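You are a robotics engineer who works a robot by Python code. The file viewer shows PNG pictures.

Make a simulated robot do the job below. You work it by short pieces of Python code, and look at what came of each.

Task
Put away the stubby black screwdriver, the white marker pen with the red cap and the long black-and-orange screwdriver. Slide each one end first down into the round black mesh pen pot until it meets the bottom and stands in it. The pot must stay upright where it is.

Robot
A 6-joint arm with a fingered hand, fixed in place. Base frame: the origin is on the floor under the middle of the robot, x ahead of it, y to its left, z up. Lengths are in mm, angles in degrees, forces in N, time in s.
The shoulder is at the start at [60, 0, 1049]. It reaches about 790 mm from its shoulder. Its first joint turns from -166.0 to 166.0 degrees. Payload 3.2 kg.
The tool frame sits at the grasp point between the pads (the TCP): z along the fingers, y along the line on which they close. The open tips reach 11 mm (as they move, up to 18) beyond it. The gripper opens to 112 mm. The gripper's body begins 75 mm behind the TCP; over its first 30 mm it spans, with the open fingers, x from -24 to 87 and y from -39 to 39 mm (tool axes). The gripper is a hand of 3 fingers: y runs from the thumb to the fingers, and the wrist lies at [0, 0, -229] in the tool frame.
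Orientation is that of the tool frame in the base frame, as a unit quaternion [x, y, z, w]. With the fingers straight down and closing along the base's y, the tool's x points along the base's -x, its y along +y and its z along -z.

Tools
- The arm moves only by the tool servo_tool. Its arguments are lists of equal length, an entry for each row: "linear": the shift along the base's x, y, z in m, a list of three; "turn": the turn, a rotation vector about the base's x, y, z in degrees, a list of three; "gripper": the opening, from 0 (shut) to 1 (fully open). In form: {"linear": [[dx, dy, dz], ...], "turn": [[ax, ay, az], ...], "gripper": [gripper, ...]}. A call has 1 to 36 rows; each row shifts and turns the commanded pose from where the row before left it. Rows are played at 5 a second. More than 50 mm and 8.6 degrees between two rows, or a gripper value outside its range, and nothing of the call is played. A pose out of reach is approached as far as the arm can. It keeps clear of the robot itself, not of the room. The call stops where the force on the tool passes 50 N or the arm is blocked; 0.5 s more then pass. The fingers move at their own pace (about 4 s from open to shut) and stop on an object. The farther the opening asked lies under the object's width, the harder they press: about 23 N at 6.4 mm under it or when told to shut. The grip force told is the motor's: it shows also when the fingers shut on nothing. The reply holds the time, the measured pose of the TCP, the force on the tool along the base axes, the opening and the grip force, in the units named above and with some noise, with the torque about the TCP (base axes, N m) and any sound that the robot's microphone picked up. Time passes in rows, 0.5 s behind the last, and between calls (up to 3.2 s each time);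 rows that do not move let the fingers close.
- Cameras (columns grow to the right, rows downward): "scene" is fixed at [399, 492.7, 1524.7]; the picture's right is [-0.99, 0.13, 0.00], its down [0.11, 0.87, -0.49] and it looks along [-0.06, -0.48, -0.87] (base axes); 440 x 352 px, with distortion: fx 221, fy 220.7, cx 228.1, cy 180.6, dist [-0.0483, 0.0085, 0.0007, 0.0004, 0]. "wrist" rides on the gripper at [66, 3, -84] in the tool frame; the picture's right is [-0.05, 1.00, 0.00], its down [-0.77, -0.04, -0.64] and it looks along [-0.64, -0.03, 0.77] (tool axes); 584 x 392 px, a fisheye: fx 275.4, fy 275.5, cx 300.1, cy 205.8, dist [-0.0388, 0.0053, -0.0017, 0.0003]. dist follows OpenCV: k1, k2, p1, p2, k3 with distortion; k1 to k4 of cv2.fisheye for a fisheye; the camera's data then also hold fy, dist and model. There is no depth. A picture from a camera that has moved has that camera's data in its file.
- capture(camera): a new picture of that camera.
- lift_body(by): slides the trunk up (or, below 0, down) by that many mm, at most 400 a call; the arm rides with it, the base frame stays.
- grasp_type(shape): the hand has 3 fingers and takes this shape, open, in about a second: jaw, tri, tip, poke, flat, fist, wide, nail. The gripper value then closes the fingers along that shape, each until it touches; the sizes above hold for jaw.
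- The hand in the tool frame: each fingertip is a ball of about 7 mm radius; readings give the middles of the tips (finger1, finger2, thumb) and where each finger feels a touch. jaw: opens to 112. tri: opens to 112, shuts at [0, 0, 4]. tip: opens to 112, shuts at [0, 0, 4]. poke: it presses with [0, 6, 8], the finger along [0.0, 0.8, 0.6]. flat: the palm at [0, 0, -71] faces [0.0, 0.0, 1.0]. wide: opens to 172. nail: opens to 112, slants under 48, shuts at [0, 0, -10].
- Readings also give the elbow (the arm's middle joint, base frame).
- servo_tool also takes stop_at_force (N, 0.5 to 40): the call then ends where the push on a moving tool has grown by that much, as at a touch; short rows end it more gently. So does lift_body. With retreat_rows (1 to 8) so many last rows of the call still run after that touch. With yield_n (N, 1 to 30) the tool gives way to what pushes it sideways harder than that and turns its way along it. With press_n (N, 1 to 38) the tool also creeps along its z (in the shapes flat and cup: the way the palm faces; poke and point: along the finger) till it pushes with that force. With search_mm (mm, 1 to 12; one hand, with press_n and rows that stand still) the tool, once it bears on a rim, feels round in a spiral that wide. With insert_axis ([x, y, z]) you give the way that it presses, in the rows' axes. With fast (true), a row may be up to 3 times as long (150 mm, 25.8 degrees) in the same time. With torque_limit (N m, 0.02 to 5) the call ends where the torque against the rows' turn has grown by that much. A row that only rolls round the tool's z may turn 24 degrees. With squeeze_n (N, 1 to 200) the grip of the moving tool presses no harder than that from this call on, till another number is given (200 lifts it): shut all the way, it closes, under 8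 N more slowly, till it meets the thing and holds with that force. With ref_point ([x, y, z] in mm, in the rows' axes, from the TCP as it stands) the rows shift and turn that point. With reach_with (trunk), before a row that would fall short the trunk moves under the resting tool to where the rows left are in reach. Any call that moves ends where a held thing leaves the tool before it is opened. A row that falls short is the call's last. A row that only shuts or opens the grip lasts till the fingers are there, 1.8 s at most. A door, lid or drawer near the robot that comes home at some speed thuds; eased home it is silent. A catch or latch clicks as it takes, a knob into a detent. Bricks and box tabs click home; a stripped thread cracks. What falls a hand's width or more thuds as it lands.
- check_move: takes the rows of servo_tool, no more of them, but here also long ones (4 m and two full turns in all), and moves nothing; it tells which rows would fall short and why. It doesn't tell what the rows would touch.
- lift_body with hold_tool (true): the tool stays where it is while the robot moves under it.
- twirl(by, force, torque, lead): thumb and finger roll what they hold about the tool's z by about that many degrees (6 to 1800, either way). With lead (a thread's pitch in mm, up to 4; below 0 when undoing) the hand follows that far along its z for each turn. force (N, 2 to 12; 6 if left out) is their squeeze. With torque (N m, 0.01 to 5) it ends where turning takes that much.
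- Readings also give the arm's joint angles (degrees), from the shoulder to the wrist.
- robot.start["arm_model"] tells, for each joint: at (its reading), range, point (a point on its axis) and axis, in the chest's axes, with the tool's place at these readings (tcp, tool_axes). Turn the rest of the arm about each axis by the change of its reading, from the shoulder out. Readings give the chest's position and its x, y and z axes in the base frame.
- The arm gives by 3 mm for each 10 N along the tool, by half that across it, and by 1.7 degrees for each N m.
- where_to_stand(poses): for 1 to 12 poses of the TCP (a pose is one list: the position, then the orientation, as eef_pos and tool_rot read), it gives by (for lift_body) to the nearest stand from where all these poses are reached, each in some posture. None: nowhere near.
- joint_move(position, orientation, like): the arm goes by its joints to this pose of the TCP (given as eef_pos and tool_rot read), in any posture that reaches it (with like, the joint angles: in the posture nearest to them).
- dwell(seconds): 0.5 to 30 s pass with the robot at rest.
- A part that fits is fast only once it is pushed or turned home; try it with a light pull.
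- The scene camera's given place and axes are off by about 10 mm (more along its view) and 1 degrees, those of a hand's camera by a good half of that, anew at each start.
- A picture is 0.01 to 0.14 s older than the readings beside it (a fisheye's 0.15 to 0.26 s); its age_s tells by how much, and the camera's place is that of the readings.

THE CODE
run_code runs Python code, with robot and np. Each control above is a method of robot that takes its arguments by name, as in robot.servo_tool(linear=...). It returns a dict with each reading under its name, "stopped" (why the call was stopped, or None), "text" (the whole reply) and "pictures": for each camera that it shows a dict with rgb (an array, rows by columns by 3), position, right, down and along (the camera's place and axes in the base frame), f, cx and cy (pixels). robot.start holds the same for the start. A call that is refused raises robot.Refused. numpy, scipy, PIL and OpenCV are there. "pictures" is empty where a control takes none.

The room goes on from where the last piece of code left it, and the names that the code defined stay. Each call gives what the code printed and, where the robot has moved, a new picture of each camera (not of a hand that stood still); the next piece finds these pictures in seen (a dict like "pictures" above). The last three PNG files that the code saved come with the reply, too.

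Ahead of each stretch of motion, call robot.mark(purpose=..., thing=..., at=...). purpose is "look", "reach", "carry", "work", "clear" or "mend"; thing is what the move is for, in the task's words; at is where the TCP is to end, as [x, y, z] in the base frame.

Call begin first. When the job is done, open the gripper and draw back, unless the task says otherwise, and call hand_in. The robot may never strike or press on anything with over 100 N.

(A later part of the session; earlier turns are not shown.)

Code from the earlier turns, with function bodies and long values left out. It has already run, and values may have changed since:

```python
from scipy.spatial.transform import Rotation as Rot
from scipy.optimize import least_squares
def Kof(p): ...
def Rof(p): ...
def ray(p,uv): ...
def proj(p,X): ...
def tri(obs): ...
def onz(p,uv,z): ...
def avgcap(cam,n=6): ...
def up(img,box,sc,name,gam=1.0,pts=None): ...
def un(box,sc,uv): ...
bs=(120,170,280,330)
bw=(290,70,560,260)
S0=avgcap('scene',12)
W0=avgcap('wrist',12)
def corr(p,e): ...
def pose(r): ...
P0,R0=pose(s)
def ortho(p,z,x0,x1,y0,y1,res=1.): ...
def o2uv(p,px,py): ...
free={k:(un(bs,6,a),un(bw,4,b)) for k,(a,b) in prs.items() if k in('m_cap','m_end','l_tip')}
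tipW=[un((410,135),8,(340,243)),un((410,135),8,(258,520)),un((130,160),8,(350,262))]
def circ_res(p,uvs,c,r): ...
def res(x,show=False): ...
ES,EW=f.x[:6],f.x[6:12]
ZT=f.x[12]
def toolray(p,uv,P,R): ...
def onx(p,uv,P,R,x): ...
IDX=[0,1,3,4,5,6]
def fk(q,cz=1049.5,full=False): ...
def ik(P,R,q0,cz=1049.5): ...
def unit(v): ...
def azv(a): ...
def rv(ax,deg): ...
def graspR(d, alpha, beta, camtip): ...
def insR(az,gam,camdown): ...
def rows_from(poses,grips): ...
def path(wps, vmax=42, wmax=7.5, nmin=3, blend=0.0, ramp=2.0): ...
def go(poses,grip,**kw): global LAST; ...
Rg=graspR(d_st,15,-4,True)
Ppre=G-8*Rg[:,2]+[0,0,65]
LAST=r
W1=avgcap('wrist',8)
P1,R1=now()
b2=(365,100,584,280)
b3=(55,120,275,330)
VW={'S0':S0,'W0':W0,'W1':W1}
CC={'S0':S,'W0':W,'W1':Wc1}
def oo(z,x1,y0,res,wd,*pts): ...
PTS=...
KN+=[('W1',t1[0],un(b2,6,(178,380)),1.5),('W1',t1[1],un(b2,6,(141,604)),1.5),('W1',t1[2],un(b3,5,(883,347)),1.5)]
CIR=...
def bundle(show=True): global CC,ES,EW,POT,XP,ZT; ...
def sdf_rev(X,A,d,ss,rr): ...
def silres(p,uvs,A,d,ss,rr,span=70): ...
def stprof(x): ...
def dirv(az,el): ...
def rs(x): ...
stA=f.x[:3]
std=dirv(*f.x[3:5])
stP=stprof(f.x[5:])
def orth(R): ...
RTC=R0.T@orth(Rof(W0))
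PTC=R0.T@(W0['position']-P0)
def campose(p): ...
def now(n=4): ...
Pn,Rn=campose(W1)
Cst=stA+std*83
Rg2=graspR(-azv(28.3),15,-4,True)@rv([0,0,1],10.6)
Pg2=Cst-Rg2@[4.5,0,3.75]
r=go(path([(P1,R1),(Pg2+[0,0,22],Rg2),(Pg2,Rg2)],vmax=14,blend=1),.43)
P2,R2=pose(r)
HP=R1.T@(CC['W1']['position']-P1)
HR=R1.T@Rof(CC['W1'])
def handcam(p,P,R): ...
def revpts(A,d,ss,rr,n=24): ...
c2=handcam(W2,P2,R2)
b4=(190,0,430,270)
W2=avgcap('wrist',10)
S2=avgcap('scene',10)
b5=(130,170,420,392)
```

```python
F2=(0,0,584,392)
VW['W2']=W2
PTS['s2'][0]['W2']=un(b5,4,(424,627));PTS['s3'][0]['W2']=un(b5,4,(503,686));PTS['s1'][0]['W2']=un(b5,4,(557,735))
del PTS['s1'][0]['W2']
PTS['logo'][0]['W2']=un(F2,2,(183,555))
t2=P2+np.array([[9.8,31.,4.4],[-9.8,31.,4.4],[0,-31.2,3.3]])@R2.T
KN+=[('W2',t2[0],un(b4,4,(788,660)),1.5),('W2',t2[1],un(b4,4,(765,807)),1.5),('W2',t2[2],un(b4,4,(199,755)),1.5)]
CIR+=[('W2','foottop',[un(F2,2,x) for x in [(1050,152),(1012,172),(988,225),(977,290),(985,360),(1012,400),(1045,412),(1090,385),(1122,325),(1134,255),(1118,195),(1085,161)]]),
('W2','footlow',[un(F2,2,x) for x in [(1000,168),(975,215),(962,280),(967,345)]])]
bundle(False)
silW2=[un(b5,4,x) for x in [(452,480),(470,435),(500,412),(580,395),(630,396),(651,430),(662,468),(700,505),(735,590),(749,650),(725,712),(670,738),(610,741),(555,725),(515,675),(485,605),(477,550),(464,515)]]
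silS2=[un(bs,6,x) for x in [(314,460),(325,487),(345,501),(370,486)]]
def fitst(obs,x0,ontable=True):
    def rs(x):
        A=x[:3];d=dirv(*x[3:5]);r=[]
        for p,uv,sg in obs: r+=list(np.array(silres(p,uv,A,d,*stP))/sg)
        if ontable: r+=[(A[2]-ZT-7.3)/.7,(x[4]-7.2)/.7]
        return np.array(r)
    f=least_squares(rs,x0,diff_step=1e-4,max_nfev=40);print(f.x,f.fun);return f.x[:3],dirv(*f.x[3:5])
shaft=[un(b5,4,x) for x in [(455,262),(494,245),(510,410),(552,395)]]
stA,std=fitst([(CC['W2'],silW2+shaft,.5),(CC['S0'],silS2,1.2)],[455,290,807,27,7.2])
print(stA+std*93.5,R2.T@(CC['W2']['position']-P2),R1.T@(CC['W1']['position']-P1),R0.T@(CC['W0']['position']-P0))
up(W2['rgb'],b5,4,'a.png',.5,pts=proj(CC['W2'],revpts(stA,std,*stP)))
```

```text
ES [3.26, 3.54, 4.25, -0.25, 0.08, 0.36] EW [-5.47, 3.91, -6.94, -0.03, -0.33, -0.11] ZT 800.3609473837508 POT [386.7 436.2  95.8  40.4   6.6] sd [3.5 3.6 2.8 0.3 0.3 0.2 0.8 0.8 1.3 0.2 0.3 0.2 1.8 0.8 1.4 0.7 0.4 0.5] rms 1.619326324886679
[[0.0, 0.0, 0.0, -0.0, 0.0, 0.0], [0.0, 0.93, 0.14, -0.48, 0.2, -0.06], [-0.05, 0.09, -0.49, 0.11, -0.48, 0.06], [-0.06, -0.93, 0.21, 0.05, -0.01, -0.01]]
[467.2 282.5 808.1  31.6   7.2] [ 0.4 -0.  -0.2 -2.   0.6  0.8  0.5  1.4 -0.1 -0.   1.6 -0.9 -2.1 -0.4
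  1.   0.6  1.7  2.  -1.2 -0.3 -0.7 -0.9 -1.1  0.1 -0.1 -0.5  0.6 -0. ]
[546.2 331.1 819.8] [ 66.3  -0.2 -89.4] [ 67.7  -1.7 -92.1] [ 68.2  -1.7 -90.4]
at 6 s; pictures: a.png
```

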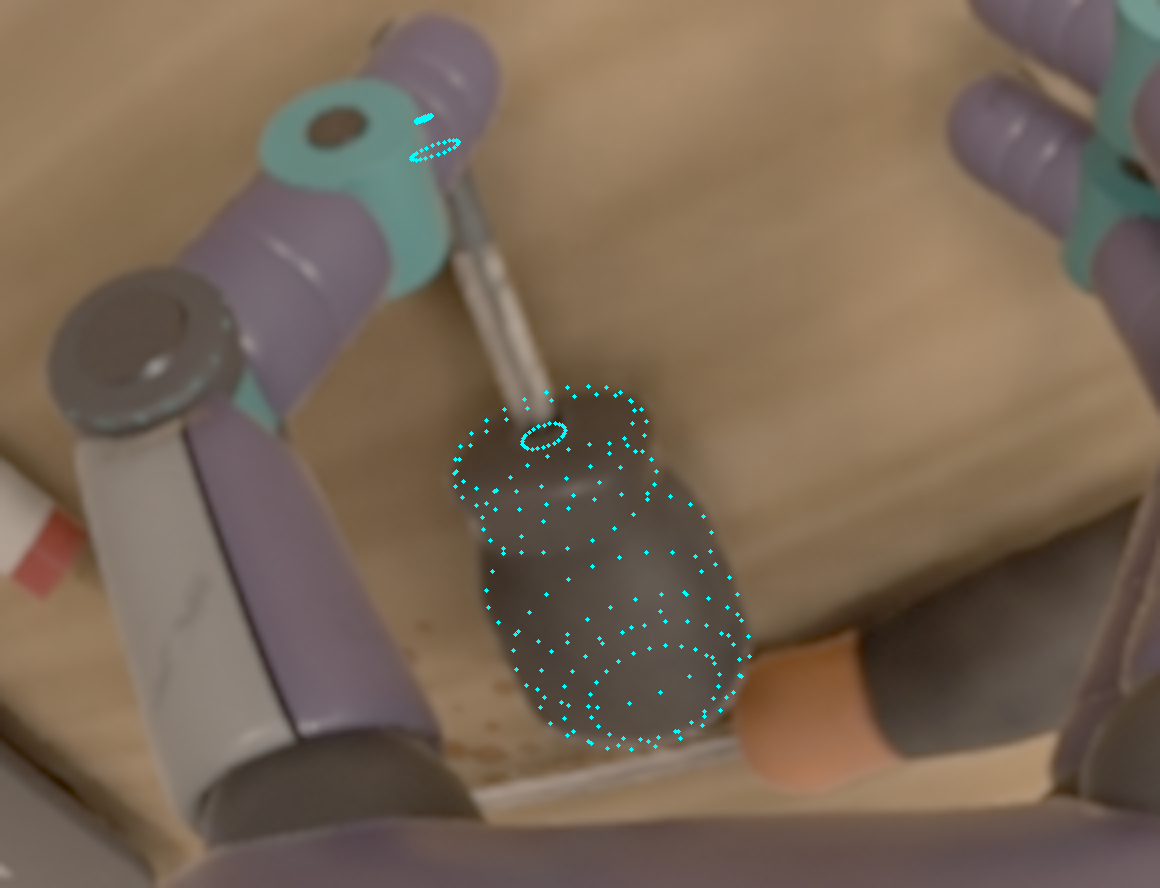

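```python
for k in XP:
    print(k,{v:(proj(CC[v],XP[k])[0]-uv).round(1).tolist() for v,uv in PTS[k][0].items()})
for v,X,uv,sg in KN: print(v,proj(CC[v],X)[0]-uv)
b6=(200,235,420,335);up(W1['rgb'],b6,6,'a.png',.6)
up(W2['rgb'],(215,300,315,385),10,'b.png',.5,pts=proj(CC['W2'],[XP[k] for k in('s1','s2','s3','s4','s5')]))
b7=(138,232,202,292);up(S0['rgb'],b7,14,'c.png',.6)
```

```text
s1 {'S0': [-0.0, -0.0], 'W0': [-0.2, -0.1], 'W1': [0.1, 0.0]}
s2 {'S0': [0.3, 0.1], 'W0': [0.6, 0.1], 'W1': [0.7, -0.3], 'W2': [-4.3, 7.3]}
s3 {'S0': [-0.1, -0.3], 'W0': [-0.4, 0.6], 'W1': [-0.5, 0.3], 'W2': [6.5, -5.0]}
s4 {'S0': [-0.1, 0.2], 'W0': [-0.0, -0.0], 'W1': [-0.1, -0.2]}
s5 {'S0': [-0.0, 0.0], 'W0': [-0.0, -0.0]}
mat0 {'S0': [-0.0, -0.0], 'W0': [0.0, -0.0]}
mat1 {'S0': [-0.0, -0.2], 'W0': [-0.4, -0.3], 'W1': [0.8, 0.5]}
corner {'S0': [0.3, -0.6], 'W0': [0.5, 0.5]}
lcd1 {'S0': [0.2, 0.0], 'W0': [-0.2, -0.2], 'W1': [-0.0, 0.3]}
lcd2 {'S0': [-0.5, 0.4], 'W0': [0.1, 0.2], 'W1': [-0.2, -0.5]}
lcd3 {'S0': [0.2, 0.0], 'W0': [-0.2, -0.3], 'W1': [0.0, 0.3]}
logo {'S0': [-0.1, 0.5], 'W0': [0.5, 0.2], 'W1': [-1.0, -0.1], 'W2': [0.2, -0.2]}
lhole {'S0': [0.4, 0.1], 'W1': [-0.2, 0.1]}
fuse {'S0': [-0.2, -0.1], 'W1': [0.2, -0.1]}
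sttip {'S0': [-0.1, 0.1], 'W0': [-0.1, 0.1], 'W1': [0.0, -0.1]}
stblk {'S0': [-0.1, -0.1], 'W0': [-0.0, -0.1], 'W1': [0.1, 0.0]}
ltip {'S0': [-0.1, -0.1], 'W0': [0.2, -0.3]}
W0 [-1.6  0.2]
W0 [-1.8  0.4]
W0 [1.  0.6]
S0 [ 0.2 -0.1]
S0 [-0.1 -0.1]
W1 [3.2 1.4]
W1 [ 3.4 -1.4]
W1 [2.3 0.8]
W2 [-1.5 -1.1]
W2 [-1.5 -0.3]
W2 [-2.9  0.8]
at 6 s; pictures: a.png, b.png, c.png
```

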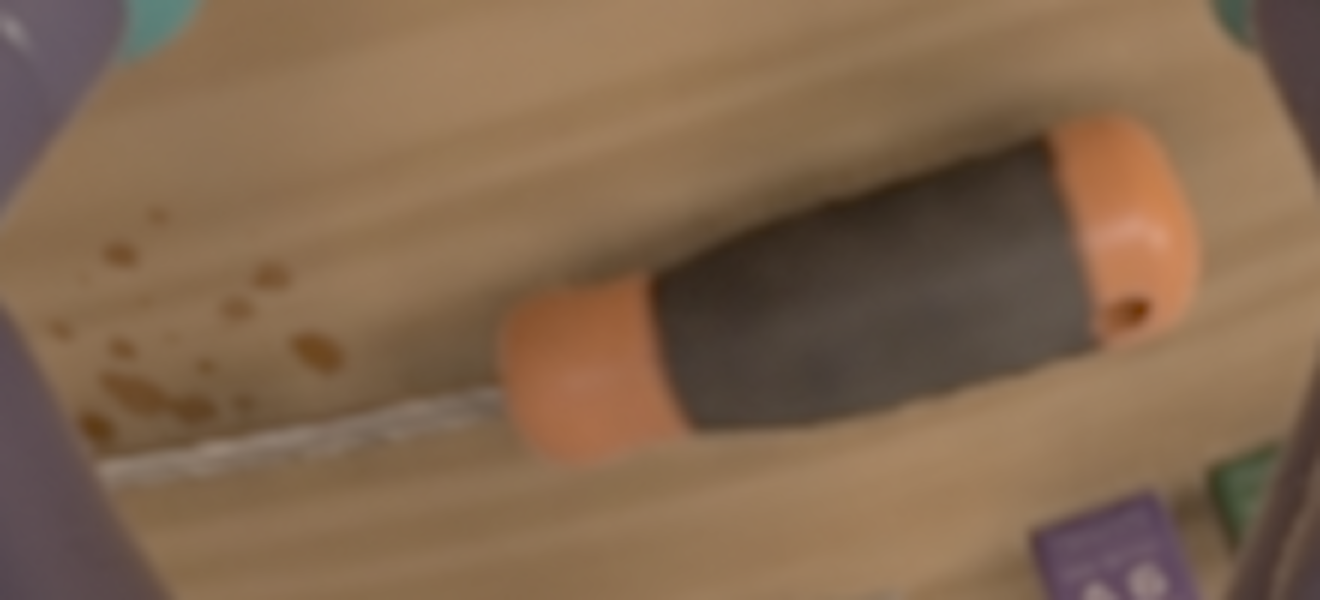

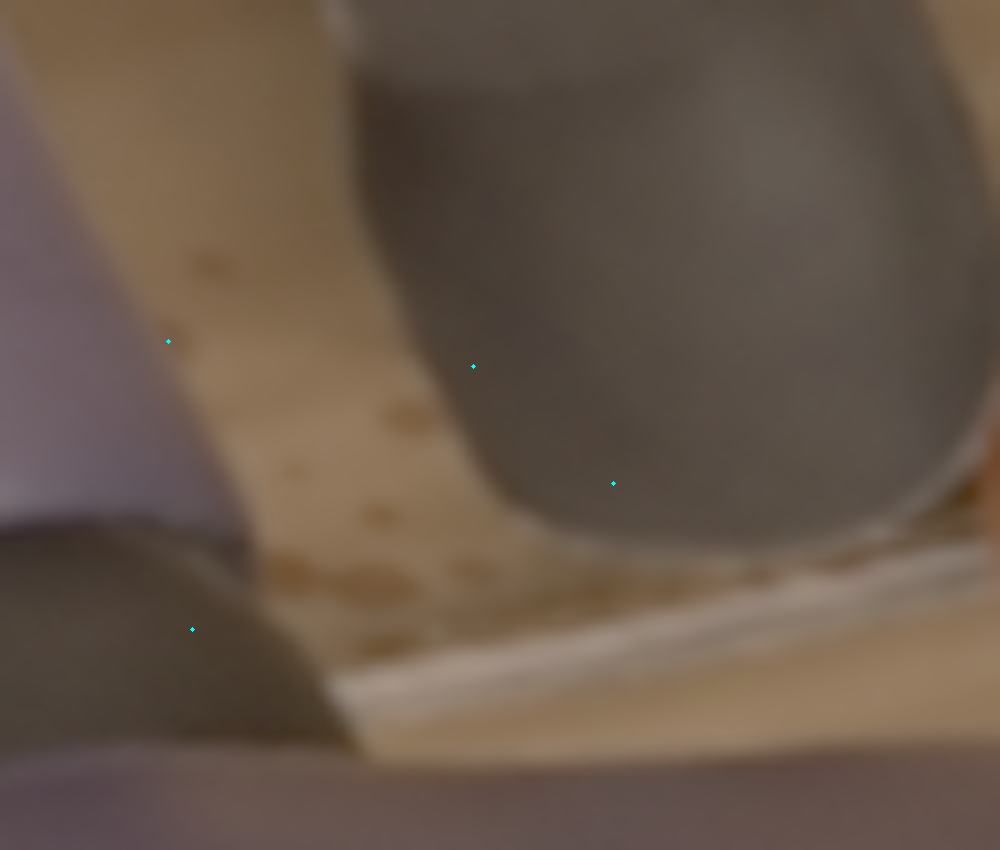

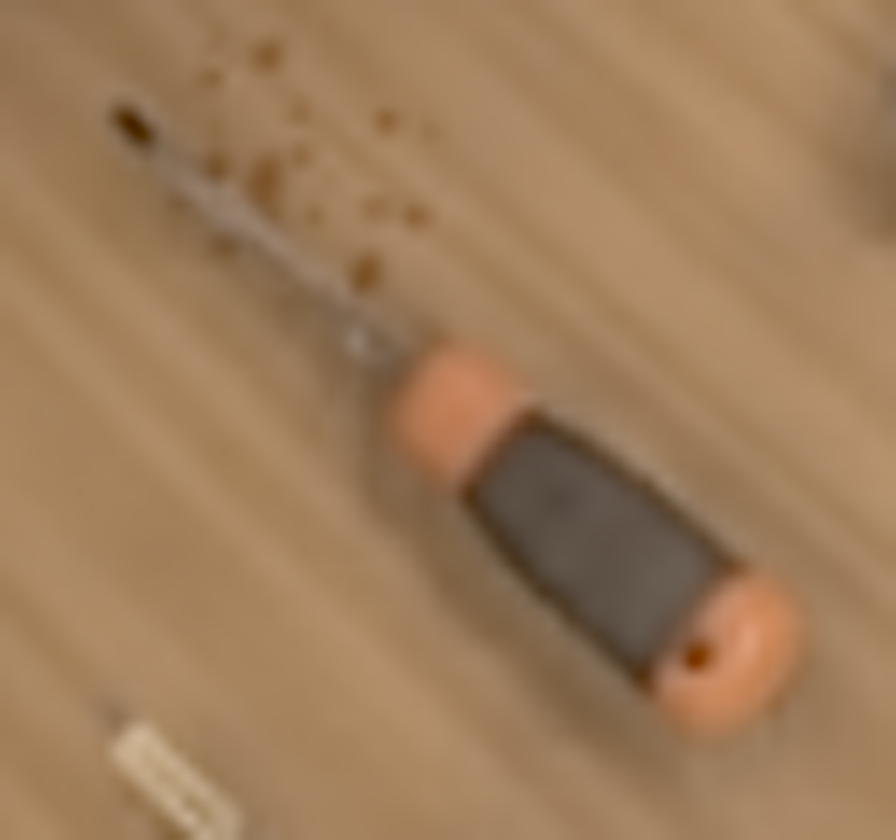

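```python
print([robot.capture(camera='wrist')['pictures']['wrist']['position'] for i in range(4)])
PTS['s2'][0]['W2']=un((215,300),10,(170,340));del PTS['s3'][0]['W2']
PTS['s6']=({'W1':un(b6,6,(157,215)),'W2':un((215,300),10,(213,266))},0)
PTS['s7']=({'W1':un(b6,6,(237,309)),'W2':un((215,300),10,(409,416)),'S0':un(b7,14,(377,208))},0)
PTS['s8']=({'W1':un(b6,6,(206,366)),'W2':un((215,300),10,(380,516))},0)
PTC=np.mean([R.T@(p['position']-P) for p,P,R in[(W0,P0,R0),(W1,P1,R1),(W2,P2,R2)]],0);print(PTC)
KN=[k for k in KN if k[0]=='S0']
for v,tp,uvs,sg in [('W0',[[10,62.5,4.3],[-10,62.5,4.3],[0,-63.5,3.4]],tipW,2.5),('W1',[[9.8,35.3,4.6],[-9.8,35.3,4.6],[0,-35.7,3.2]],[un(b2,6,(178,380)),un(b2,6,(141,604)),un(b3,5,(883,347))],1.2),('W2',[[9.8,31.,4.4],[-9.8,31.,4.4],[0,-31.2,3.3]],[un(b4,4,(788,660)),un(b4,4,(765,807)),un(b4,4,(199,755))],1.2)]:
    Pv,Rv=campose(VW[v]);KN+=[(v,Pv+Rv@np.array(t),uv,sg) for t,uv in zip(tp,uvs)]
bundle(False)
for v,X,uv,sg in KN: print(v,proj(CC[v],X)[0]-uv)
stA,std=fitst([(CC['W2'],silW2+shaft,.5),(CC['S0'],silS2,1.2)],[465,283,807,30,7.2]);print('stubby end',stA+93.5*std)
silL1=[un(b6,6,x) for x in [(498,350),(508,310),(560,290),(645,272),(720,240),(800,212),(900,183),(1000,152),(1050,135),(1110,113),(1150,135),(1190,205),(1200,270),(1180,320),(1110,346),(1000,378),(900,405),(800,428),(700,435),(630,450),(570,466),(525,435),(200,445),(200,472),(450,393),(450,424)]]
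silLS=[un(b7,14,x) for x in [(388,415),(440,345),(490,370),(535,408),(630,470),(740,563),(795,600),(805,650),(765,710),(710,738),(650,692),(540,595),(460,495),(415,465)]]
silL2=[un(b5,4,x) for x in [(800,640),(860,625),(950,570),(1100,515),(745,760),(800,793),(900,760),(1000,748),(500,790),(500,809),(700,742),(700,765)]]
def lprof(x):
    L,n,r0,r1,r2,r3,r4,r5=x;return [0,5,n-.01,n,n+5,n+23,n+45,L-35,L-10,L-3,L],[1,3,3,r0-3,r0,r1,r2,r3,r4,(r4+r5)/2+1,r5]
def rl(x):
    A=x[:3];d=dirv(*x[3:5]);pr=lprof(x[5:]);r=[]
    for v,uv,sg in[('W1',silL1,.5),('S0',silLS,1.2),('W2',silL2,.6)]: r+=list(np.array(silres(CC[v],uv,A,d,*pr,span=90))/sg)
    r+=list((A-XP['ltip'])/1.2);r.append((min(A[2]+a*d[2]-b for a,b in zip(*pr))-ZT)/1);r.append((x[-1]-8)/2);return np.array(r)
f=least_squares(rl,[638,285,804,134,4,205,100,14,13,16,17,16,8],diff_step=1e-4,max_nfev=30);print(f.x,f.fun)
lA=f.x[:3];ld=dirv(*f.x[3:5]);lP=lprof(f.x[5:]);print('long end',lA+ld*f.x[5])
silM1=[un(b3,5,x) for x in [(38,115),(60,72),(100,64),(160,155),(228,250),(100,220),(163,310),(240,415),(330,525),(430,640),(310,365),(400,478),(505,590)]]
silM2=[un(F2,2,x) for x in [(39,385),(47,368),(62,364),(128,441),(101,472),(160,540),(262,623),(190,510),(283,589)]]+[un(b5,4,x) for x in[(40,599),(84,535),(66,572)]]
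def mprof(x): L,rb,rc=x;return [0,1,8,8.1,L-50,L-49.9,L-3,L],[rb-2,rb-1,rb-1,rb,rb,rc,rc-.8,rc-3.5]
def rm(x):
    A=x[:3];d=dirv(x[3],0);pr=mprof(x[4:]);r=[]
    for v,uv,sg in[('W1',silM1,.5),('W2',silM2,.6),('S0',[free['m_cap'][0],un(bs,6,(281,309))],1.5),('W0',[un(bw,4,(76,435)),un(bw,4,(335,548))],1.5)]: r+=list(np.array(silres(CC[v],uv,A,d,*pr,span=90))/sg)
    r.append((A[2]-x[5]-.3-ZT)/1);return np.array(r)
f=least_squares(rm,[566,232,809,241,136,9,9.5],diff_step=1e-4,max_nfev=30);print(f.x,f.fun)
mA=f.x[:3];md=dirv(f.x[3],0);mP=mprof(f.x[4:]);print('cap end',mA+md*f.x[4])
```

```text
[array([411.2, 303.9, 918.1]), array([411.2, 303.9, 918.1]), array([411.2, 303.9, 918.1]), array([411.2, 303.9, 918.1])]
[ 65.7   4.2 -82.7]
ES [2.64, 2.91, 3.26, -0.33, 0.11, 0.48] EW [-5.54, 3.95, -7.12, -0.21, -0.24, 0.02] ZT 800.7775595896261 POT [387.6 437.   95.7  40.5   6.6] sd [3.5 3.6 2.7 0.3 0.3 0.2 0.7 0.7 1.1 0.2 0.2 0.2 1.4 0.7 1.1 0.6 0.3 0.5] rms 0.7721818570303811
[[0.0, 0.0, 0.0, -0.0, 0.0, 0.0], [-0.16, -0.07, 0.05, -0.44, 0.15, -0.01], [0.05, 0.53, -0.5, 0.15, -0.56, 0.07], [0.01, -0.28, 0.33, 0.02, 0.01, -0.06]]
S0 [ 0.1 -0.2]
S0 [-0.1 -0.2]
W0 [-2.4 -2.5]
W0 [-2.4 -2. ]
W0 [ 0. -1.]
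W1 [2.6 0.1]
W1 [ 2.6 -0.6]
W1 [0.7 0.9]
W2 [-1.  -0.1]
W2 [-1.   0.2]
W2 [-0.6  1.9]
[468.1 283.  808.6  31.5   7.4] [ 0.4 -0.  -0.2 -2.   0.6  0.8  0.5  1.4 -0.1 -0.1  1.6 -0.9 -2.  -0.4
  1.   0.6  1.7  2.  -1.3 -0.3 -0.7 -0.9 -1.3 -0.  -0.1 -0.5  0.8  0.2]
stubby end [547.1 331.5 820.6]
[638.5 284.2 806.1 134.9   3.1 204.5 101.4  13.8  12.8  16.2  15.6  17.2
   6.5] [ 0.2  2.3  0.5  0.9  0.6 -0.8 -0.1 -0.9 -1.6  0.9 -1.4 -1.7  0.2  2.1
 -0.3  1.2  0.3  0.5 -0.3 -1.3 -0.9 -1.3 -2.  -1.1 -1.6 -0.8 -0.2  0.8
 -1.5 -0.8 -0.9 -0.9  0.6  1.4  0.3  0.5 -1.  -0.4 -1.2 -0.5  1.8  1.1
  2.5  0.5  0.1 -1.4 -1.5  0.  -3.5  0.2 -2.5 -0.4 -0.   0.4  0.6 -2.9
 -0.8]
long end [494.4 428.8 817.2]
[570.3 230.  809.7 239.7 136.6   8.1   8.3] [ 0.2 -0.5  0.6  0.2 -0.   0.1 -0.8  0.  -0.2  0.3 -0.8 -1.3  0.6  1.
  0.  -0.4  0.4 -0.8  1.5 -1.8 -0.9  0.7  1.2  0.7 -0.5 -0.7 -0.1 -0.
  0.5  0.6]
cap end [501.3 112.1 809.7]
at 6 s; pictures: none, as the robot has not moved
```

```python
from scipy.optimize import minimize, brentq
def chain(yt,Ls,base,zt,ratio):
    D=np.hypot(yt-base[0],zt-base[1])
    def end(p):
        a=-np.array([0,p,p*(1+ratio)]);return np.c_[np.sin(a),np.cos(a)]*np.array(Ls)[:,None]
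    p=brentq(lambda p:np.linalg.norm(end(p).sum(0))-D,0,2);v=end(p);e=v.sum(0)
    t=np.arctan2(yt-base[0],zt-base[1])-np.arctan2(e[0],e[1]);M=np.array([[np.cos(t),np.sin(t)],[-np.sin(t),np.cos(t)]])
    return np.vstack([base,base+np.cumsum(v@M.T,0)])
def handsph(w,body=True):
    out=[];yt=w/2+7.3
    for x,sg,Ls,zt in[(9.8,1,(42,29.5,20.8),4.4),(-9.8,1,(42,29.5,20.8),4.4),(0,-1,(41,30.5,20.8),3.3)]:
        J=chain(yt,Ls,np.array([21,-77.5]),zt,.55 if sg>0 else .3)
        for k,rad in enumerate((9,7.6,7.)):
            for t in np.linspace(0,1,9):p=J[k]+(J[k+1]-J[k])*t;out.append([x,sg*p[0],p[1],rad])
        for k,hl,rad in((2,8.3,6.8),(1,9.5 if sg>0 else 13,7.5 if sg>0 else 8.5)):
            for a in np.arange(0,6.28,.7):
                for e in(-1,1): out.append([x+e*(hl-1),sg*(J[k][0]+(rad-1)*np.cos(a)),J[k][1]+(rad-1)*np.sin(a),1])
    if body:
        for z in(-95,-115): 
            for y in(-15,0,15): out.append([0,y,z,25])
        for z in(-135,-160,-190): out.append([0,0,z,36])
        out+=[[0,0,-229,50],[72,0,-97,20],[45,0,-105,10],[-35,0,-105,20]]
    return np.array(out)
def potsd(X):
    rho=np.hypot(X[...,0]-POT[0],X[...,1]-POT[1]);dz=np.maximum(X[...,2]-(ZT+POT[2]-1.3),0)
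    return np.hypot(rho-POT[3],dz)-1.4
def clear(P,R,H,fn): return (fn(P+H[:,:3]@R.T)-H[:,3]).min()
sdL=lambda X:sdf_rev(X,lA,ld,*lP);sdM=lambda X:sdf_rev(X,mA,md,*mP);sdS=lambda X:sdf_rev(X,stA,std,*stP);sdT=lambda X:X[...,2]-ZT
def mindrop(P,R,w=38.5,maxoff=10):
    a=R.T@(stA-P);d=R.T@std;H=handsph(w,False);O=revpts(a,d,*stP,n=16)
    Rv=Rot.align_vectors([[0,0,1],[1,0,0]],[d,[0,0,1]],weights=[np.inf,1])[0].as_matrix();best=(99,)
    for ly in range(0,26,5):
      for lx in(-5,0,5):
        Rr=rv([0,1,0],ly)@rv([1,0,0],lx)@Rv;Hh=(H[:,:3]-a)@Rr.T;Oo=(O-a)@Rr.T
        for tx in(-maxoff,-5,0,5):
          for ty in range(-9,10,3):
            T=np.array([POT[0]+tx,POT[1]+ty,ZT+2.5])
            if potsd(Oo+T).min()<1: continue
            hs=np.arange(0,45.);ok=(potsd(Hh[None]+T+hs[:,None,None]*[0,0,1])-H[:,3]).min(1)>1.
            h=hs[np.where(~ok)[0].max()+1] if (~ok).any() and ok[-1] else (0 if ok[-1] else 99)
            if h<best[0]:best=(h,ly,lx,tx,ty)
    return best
dd=-azv(31.5)
for name,al,cam,yaw,sx,cx in[('2c',-8,True,11,83.5,4.9),('3c',-8,True,0,79,0),('flip2c',-8,False,-11,83.5,-4.9),('regrasp3c',60,True,0,83,0),('pivoted',83,True,0,83.5,0)]:
    R=graspR(dd,al,0,cam)@rv([0,0,1],yaw);P=stA+std*sx-R@[cx,0,3.8]
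    print(name,P,'wrist',np.linalg.norm(P-229*R[:,2]-[60,0,1049]).round(),'gap long',clear(P,R,handsph(46),sdL).round(1),'drop',mindrop(P,R))
```

```text
2c [542.8 327.7 823.8] wrist 552.0 gap long -2.3 drop (np.float64(18.0), 10, 0, -10, 9)
3c [534.4 323.7 822.5] wrist 542.0 gap long 8.8 drop (np.float64(26.0), 10, 5, -10, -9)
flip2c [541.8 329.3 823.8] wrist 552.0 gap long 14.4 drop (np.float64(18.0), 10, 0, -10, -9)
regrasp3c [541.  327.8 821.2] wrist 788.0 gap long -10.8 drop (np.float64(9.0), 0, 0, 5, -3)
pivoted [541.9 328.3 819.8] wrist 835.0 gap long -20.8 drop (np.float64(8.0), 0, -5, 0, -9)
at 6 s; pictures: none, as the robot has not moved
```

```python
CMD=(Ppre+Pg2-P1,Rg2@R1.T@Rg)
def go(poses,grip,**kw):
    global LAST,CMD
    LAST=robot.servo_tool(**rows_from(poses,grip),**kw);print(LAST['text'])
    CMD=(CMD[0]+poses[-1][0]-poses[0][0],poses[-1][1]@poses[0][1].T@CMD[1]) if not LAST['stopped'] else pose(LAST)
    print('cmd',CMD[0]);return LAST
def jtrack(poses,q0=None,every=3):
    q=np.array(LAST['joint angles'] if q0 is None else q0);out=[];es=[]
    for P,R in poses: q,e=ik(P,R,q,LAST['chest position'][2]);out.append(q);es.append(e)
    out=np.array(out);print(out[::every][:,IDX],out[-1][IDX],'max step',np.abs(np.diff(out,axis=0)).max(0)[IDX],'err',round(max(es),1));return out[-1]
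Ra=graspR(-azv(31.5),-8,0,True);Pa=stA+std*77-Ra@[0,0,3.8]
ps=path([CMD,(CMD[0]+[4,0,24],CMD[1]),(Pa+[-16,-10,28],Ra),(Pa,Ra)],vmax=20,wmax=6,blend=.9)
H=handsph(50)
gaps=np.array([[clear(P,R,H,fn) for fn in(sdS,sdL,sdT,potsd)] for P,R in ps]);print(gaps.min(0),len(ps))
chk=robot.check_move(**rows_from(ps,.47))['text'];print(chk)
if gaps.min()>2 and chk.startswith('every'):
    robot.mark(purpose='reach',thing='stubby black screwdriver',at=Pa.round(1).tolist())
    r=go(ps,.47);W3=avgcap('wrist',8);c3=corr(W3,EW);print(campose(W3)[0])
    up(W3['rgb'],b4,4,'a.png',.55,pts=proj(c3,revpts(stA,std,*stP)))
```

```text
[ 5.4  9.7  7.8 44. ] 11
every row is in reach
fingertips at the last pose, as now bent (base frame): [[508.0, 345.0, 816.0], [525.0, 355.0, 819.0], [549.0, 297.0, 818.0]]
time: 7.9
eef_pos: [531.8, 321.5, 821.2]
tool_rot: [-0.273, 0.96, 0.017, 0.067]
contact_force: [-0.7, 0.5, -1.1]
wrist_torque: [0.01, -0.01, -0.03]
gripper_width: 52.1
gripper_force: 0.0
shape: tip
fingertips: [[9.5, 32.6, 4.1], [-9.8, 32.8, 3.7], [-0.3, -34.5, 3.3]]
joint angles: [-34.6, 68.9, 0.0, 45.2, -19.4, 68.0, -105.5]
elbow: [297.7, 161.9, 1123.9]
joints allow a turn about the tool's z of: [270.0, -60.0]
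trunk travel left (down, up): [-532.0, 58.0]
chest position: [-0.8, 0.3, 1049.8]
chest axes: [[1.0, 0.0, -0.0001], [0.0, 1.0, -0.0002], [0.0001, 0.0002, 1.0]]
cmd [532.7 322.7 822.3]
[532.8 321.3 820.9]
at 8 s; pictures: scene, wrist, a.png
```

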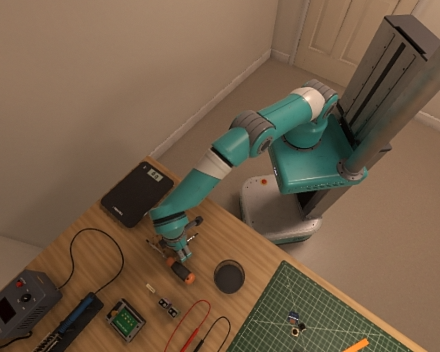

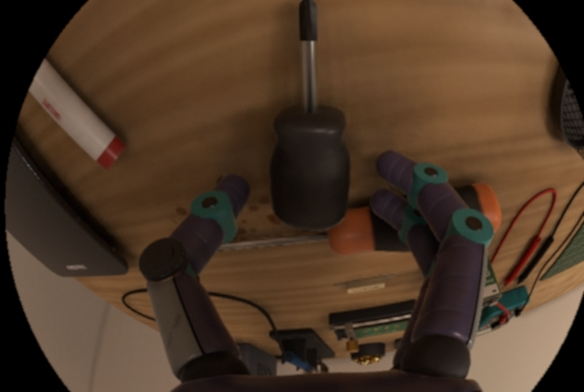

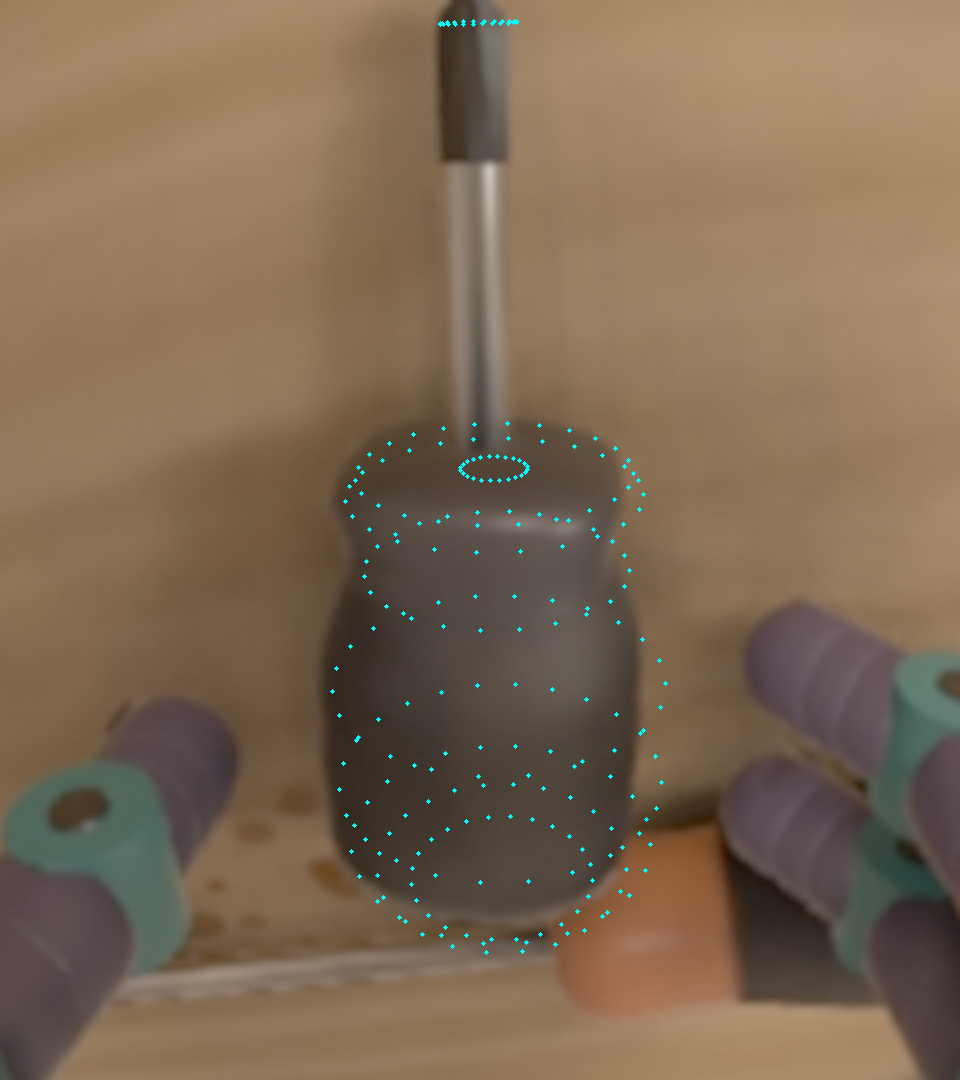

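```python
ps=path([CMD,(CMD[0]-2.5*azv(31.5),CMD[1])],nmin=3);ps.append(ps[-1])
r=go(ps,.22,squeeze_n=10)
W4=avgcap('wrist',8);c4=corr(W4,EW);print(campose(W4)[0])
up(W4['rgb'],b4,4,'a.png',.55)
AZ=115;Cset=np.array([445,270,CMD[0][2]]);Rb_=rv([0,0,1],AZ-211.5)@CMD[1]
ps=path([CMD,(CMD[0]+[-8,-5,22],CMD[1]),(Cset+[4,3,20],Rb_),(Cset,Rb_)],vmax=14,wmax=8,blend=1.2)
H=handsph(34);print(np.array([[clear(P,R,H,fn) for fn in(sdM,sdL,sdT,potsd)] for P,R in ps]).min(0),len(ps));q=jtrack(ps)
Rc=graspR(azv(AZ),64,0,True);ps2=path([ps[-1],(Cset-9*azv(AZ),Rc)]);H=handsph(46)
print(np.array([[clear(P,R,H,fn) for fn in(sdM,sdL,sdT,potsd)] for P,R in ps2]).min(0),len(ps2));jtrack(ps2,q)
print(robot.check_move(**rows_from(ps+ps2[1:],.22))['text'])
```

```text
time: 9.5
eef_pos: [530.0, 322.2, 822.0]
tool_rot: [-0.273, 0.96, 0.017, 0.067]
contact_force: [0.3, -0.1, -0.7]
wrist_torque: [0.03, 0.02, 0.02]
gripper_width: 30.7
gripper_force: 9.9
shape: tip
fingertips: [[9.7, 21.5, 4.0], [-10.2, 22.1, 4.2], [0.0, -21.7, 3.5]]
touch: [[8.5, 17.1, 5.3], [-9.4, 18.1, 5.0], [-0.3, -16.2, 3.2]]
joint angles: [-34.6, 68.2, 0.0, 46.8, -19.0, 67.0, -105.1]
elbow: [296.0, 164.9, 1128.5]
joints allow a turn about the tool's z of: [270.0, -60.0]
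trunk travel left (down, up): [-532.0, 58.0]
chest position: [-0.8, 0.3, 1049.8]
chest axes: [[1.0, 0.0, -0.0001], [0.0, 1.0, -0.0002], [0.0001, 0.0002, 1.0]]
cmd [530.6 321.4 822.3]
[530.1 320.8 822.5]
[56.8 15.1  8.8 32.4] 19
[[ -34.5   68.1   46.9  -18.8   66.8 -105. ]
 [ -34.8   62.8   53.9  -18.7   64.9 -100.5]
 [ -36.2   58.4   62.7  -21.3   60.9  -74.5]
 [ -37.5   55.8   68.3  -24.4   60.1  -48. ]
 [ -38.4   54.1   72.   -26.4   61.4  -23.5]
 [ -38.8   52.9   75.2  -26.8   62.8   -1.7]
 [ -38.8   53.9   77.7  -26.    59.4    4.4]] [-38.8  53.9  77.7 -26.   59.4   4.4] max step [0.5 2.4 3.5 1.1 1.8 9.4] err 0.0
[12.8 83.3  3.7 32.4] 13
[[-38.8  53.9  77.7 -26.   59.4   4.4]
 [-31.7  52.   81.7  -5.3  53.6 -13.6]
 [-21.3  54.8  82.2  20.9  59.9 -45.4]
 [-12.9  63.9  76.4  31.9  78.8 -69.4]
 [ -9.   72.6  68.8  33.1  94.7 -80.9]] [ -9.   72.6  68.8  33.1  94.7 -80.9] max step [ 3.6  4.1  3.4 10.5  7.7 10.9] err 0.0
every row is in reach
fingertips at the last pose, as now bent (base frame): [[466.0, 279.0, 829.0], [469.0, 272.0, 811.0], [428.0, 256.0, 820.0]]
at 10 s; pictures: scene, wrist, a.png
```

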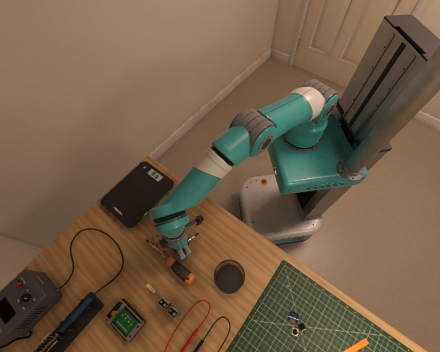

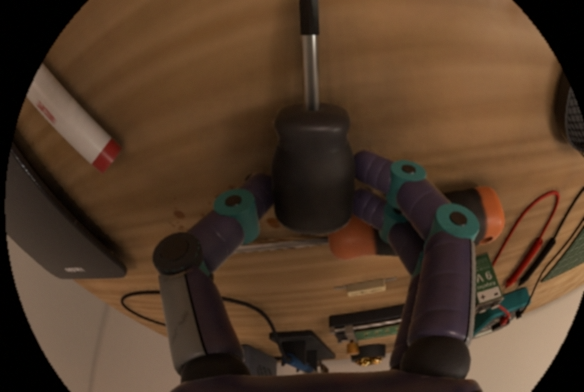

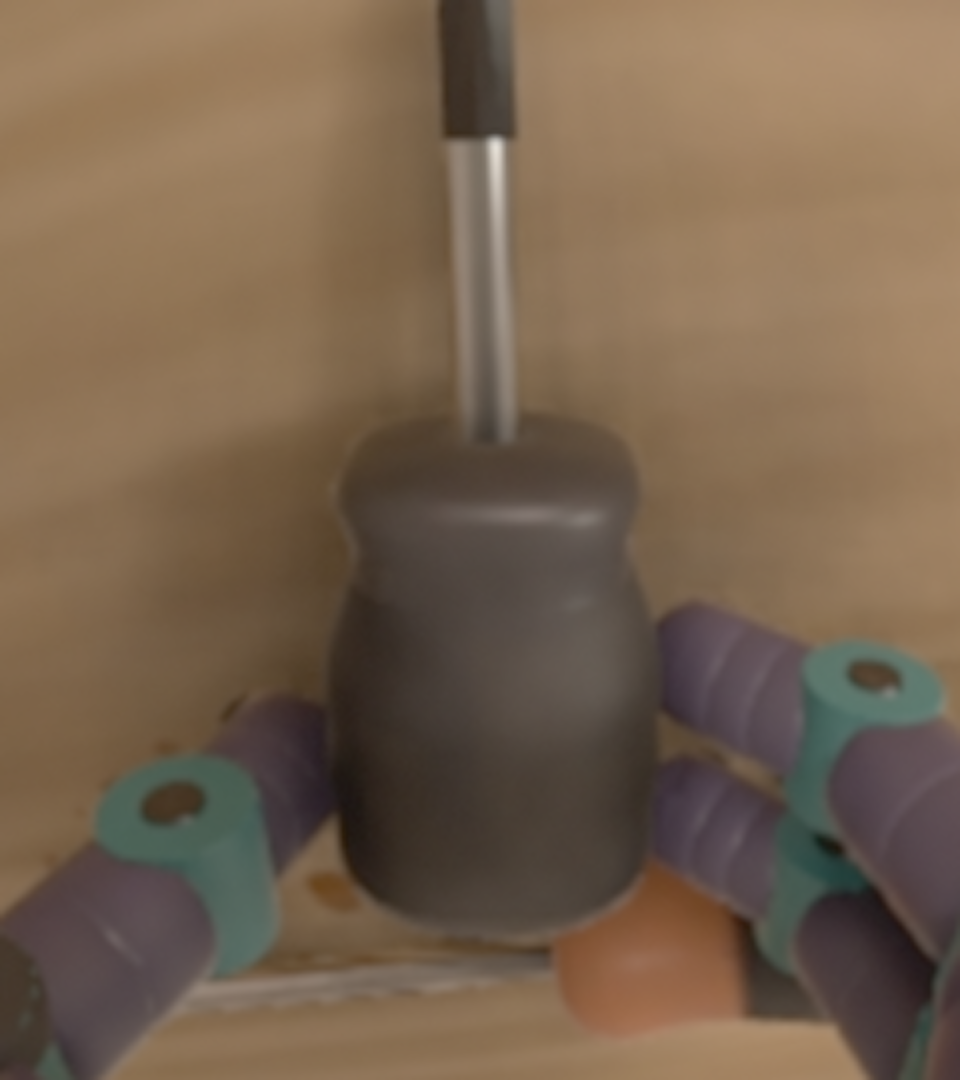

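```python
robot.mark(purpose='carry',thing='stubby black screwdriver',at=Cset.round(1).tolist())
r=go(ps,.22)
W5=avgcap('wrist',6)
if not r['stopped'] and r['gripper_width']>28:
    pinch=CMD[0]+CMD[1]@[0,0,3.8];Cc=pinch-6.5*azv(AZ)+[0,0,1.0];Pc=Cc-Rc@[0,0,3.8]
    robot.mark(purpose='reach',thing='stubby black screwdriver',at=Pc.round(1).tolist())
    ps2=[CMD]*3+path([CMD,(Pc,Rc)])
    r=go(ps2,.41)
    W6=avgcap('wrist',8);print(campose(W6)[0]);S6=avgcap('scene',6)
    up(W5['rgb'],F2,2,'a.png',.6);up(W6['rgb'],F2,2,'b.png',.6);b8=(220,70,400,260);up(W6['rgb'],b8,6,'c.png',.55)
```

```text
time: 13.5
eef_pos: [445.7, 270.5, 821.5]
tool_rot: [0.534, 0.843, -0.035, 0.059]
contact_force: [0.0, 0.3, -0.6]
wrist_torque: [0.0, -0.02, -0.02]
gripper_width: 30.4
gripper_force: 10.1
shape: tip
fingertips: [[9.7, 21.5, 4.0], [-10.2, 22.1, 4.2], [0.0, -21.7, 3.5]]
touch: [[9.3, 17.1, 4.8], [-9.2, 18.0, 5.1], [-0.3, -17.1, 3.1]]
joint angles: [-38.8, 53.9, 0.0, 77.9, -25.8, 58.8, 4.3]
elbow: [263.4, 161.4, 1195.7]
joints allow a turn about the tool's z of: [160.0, -170.0]
trunk travel left (down, up): [-532.0, 58.0]
chest position: [-0.9, 0.3, 1049.8]
chest axes: [[1.0, 0.0, 0.0], [0.0, 1.0, -0.0002], [0.0, 0.0002, 1.0]]
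cmd [445.  270.  822.3]
time: 17.8
eef_pos: [448.8, 262.3, 819.9]
tool_rot: [0.453, 0.715, 0.286, -0.448]
contact_force: [0.5, 0.1, -0.4]
wrist_torque: [0.03, 0.0, -0.04]
gripper_width: 45.9
gripper_force: 0.1
shape: tip
fingertips: [[9.8, 29.1, 4.2], [-9.9, 29.6, 4.2], [0.8, -29.9, 3.1]]
joint angles: [-9.0, 73.0, 0.0, 68.5, 33.1, 94.9, -81.3]
elbow: [349.0, 47.0, 1105.1]
joints allow a turn about the tool's z of: [250.0, -90.0]
trunk travel left (down, up): [-532.0, 58.0]
chest position: [-0.9, 0.2, 1049.8]
chest axes: [[1.0, 0.0, 0.0], [0.0, 1.0, -0.0001], [0.0, 0.0001, 1.0]]
cmd [449.4 260.5 821.2]
[448.8 262.1 820.7]
at 18 s; pictures: scene, wrist, a.png, b.png, c.png
```

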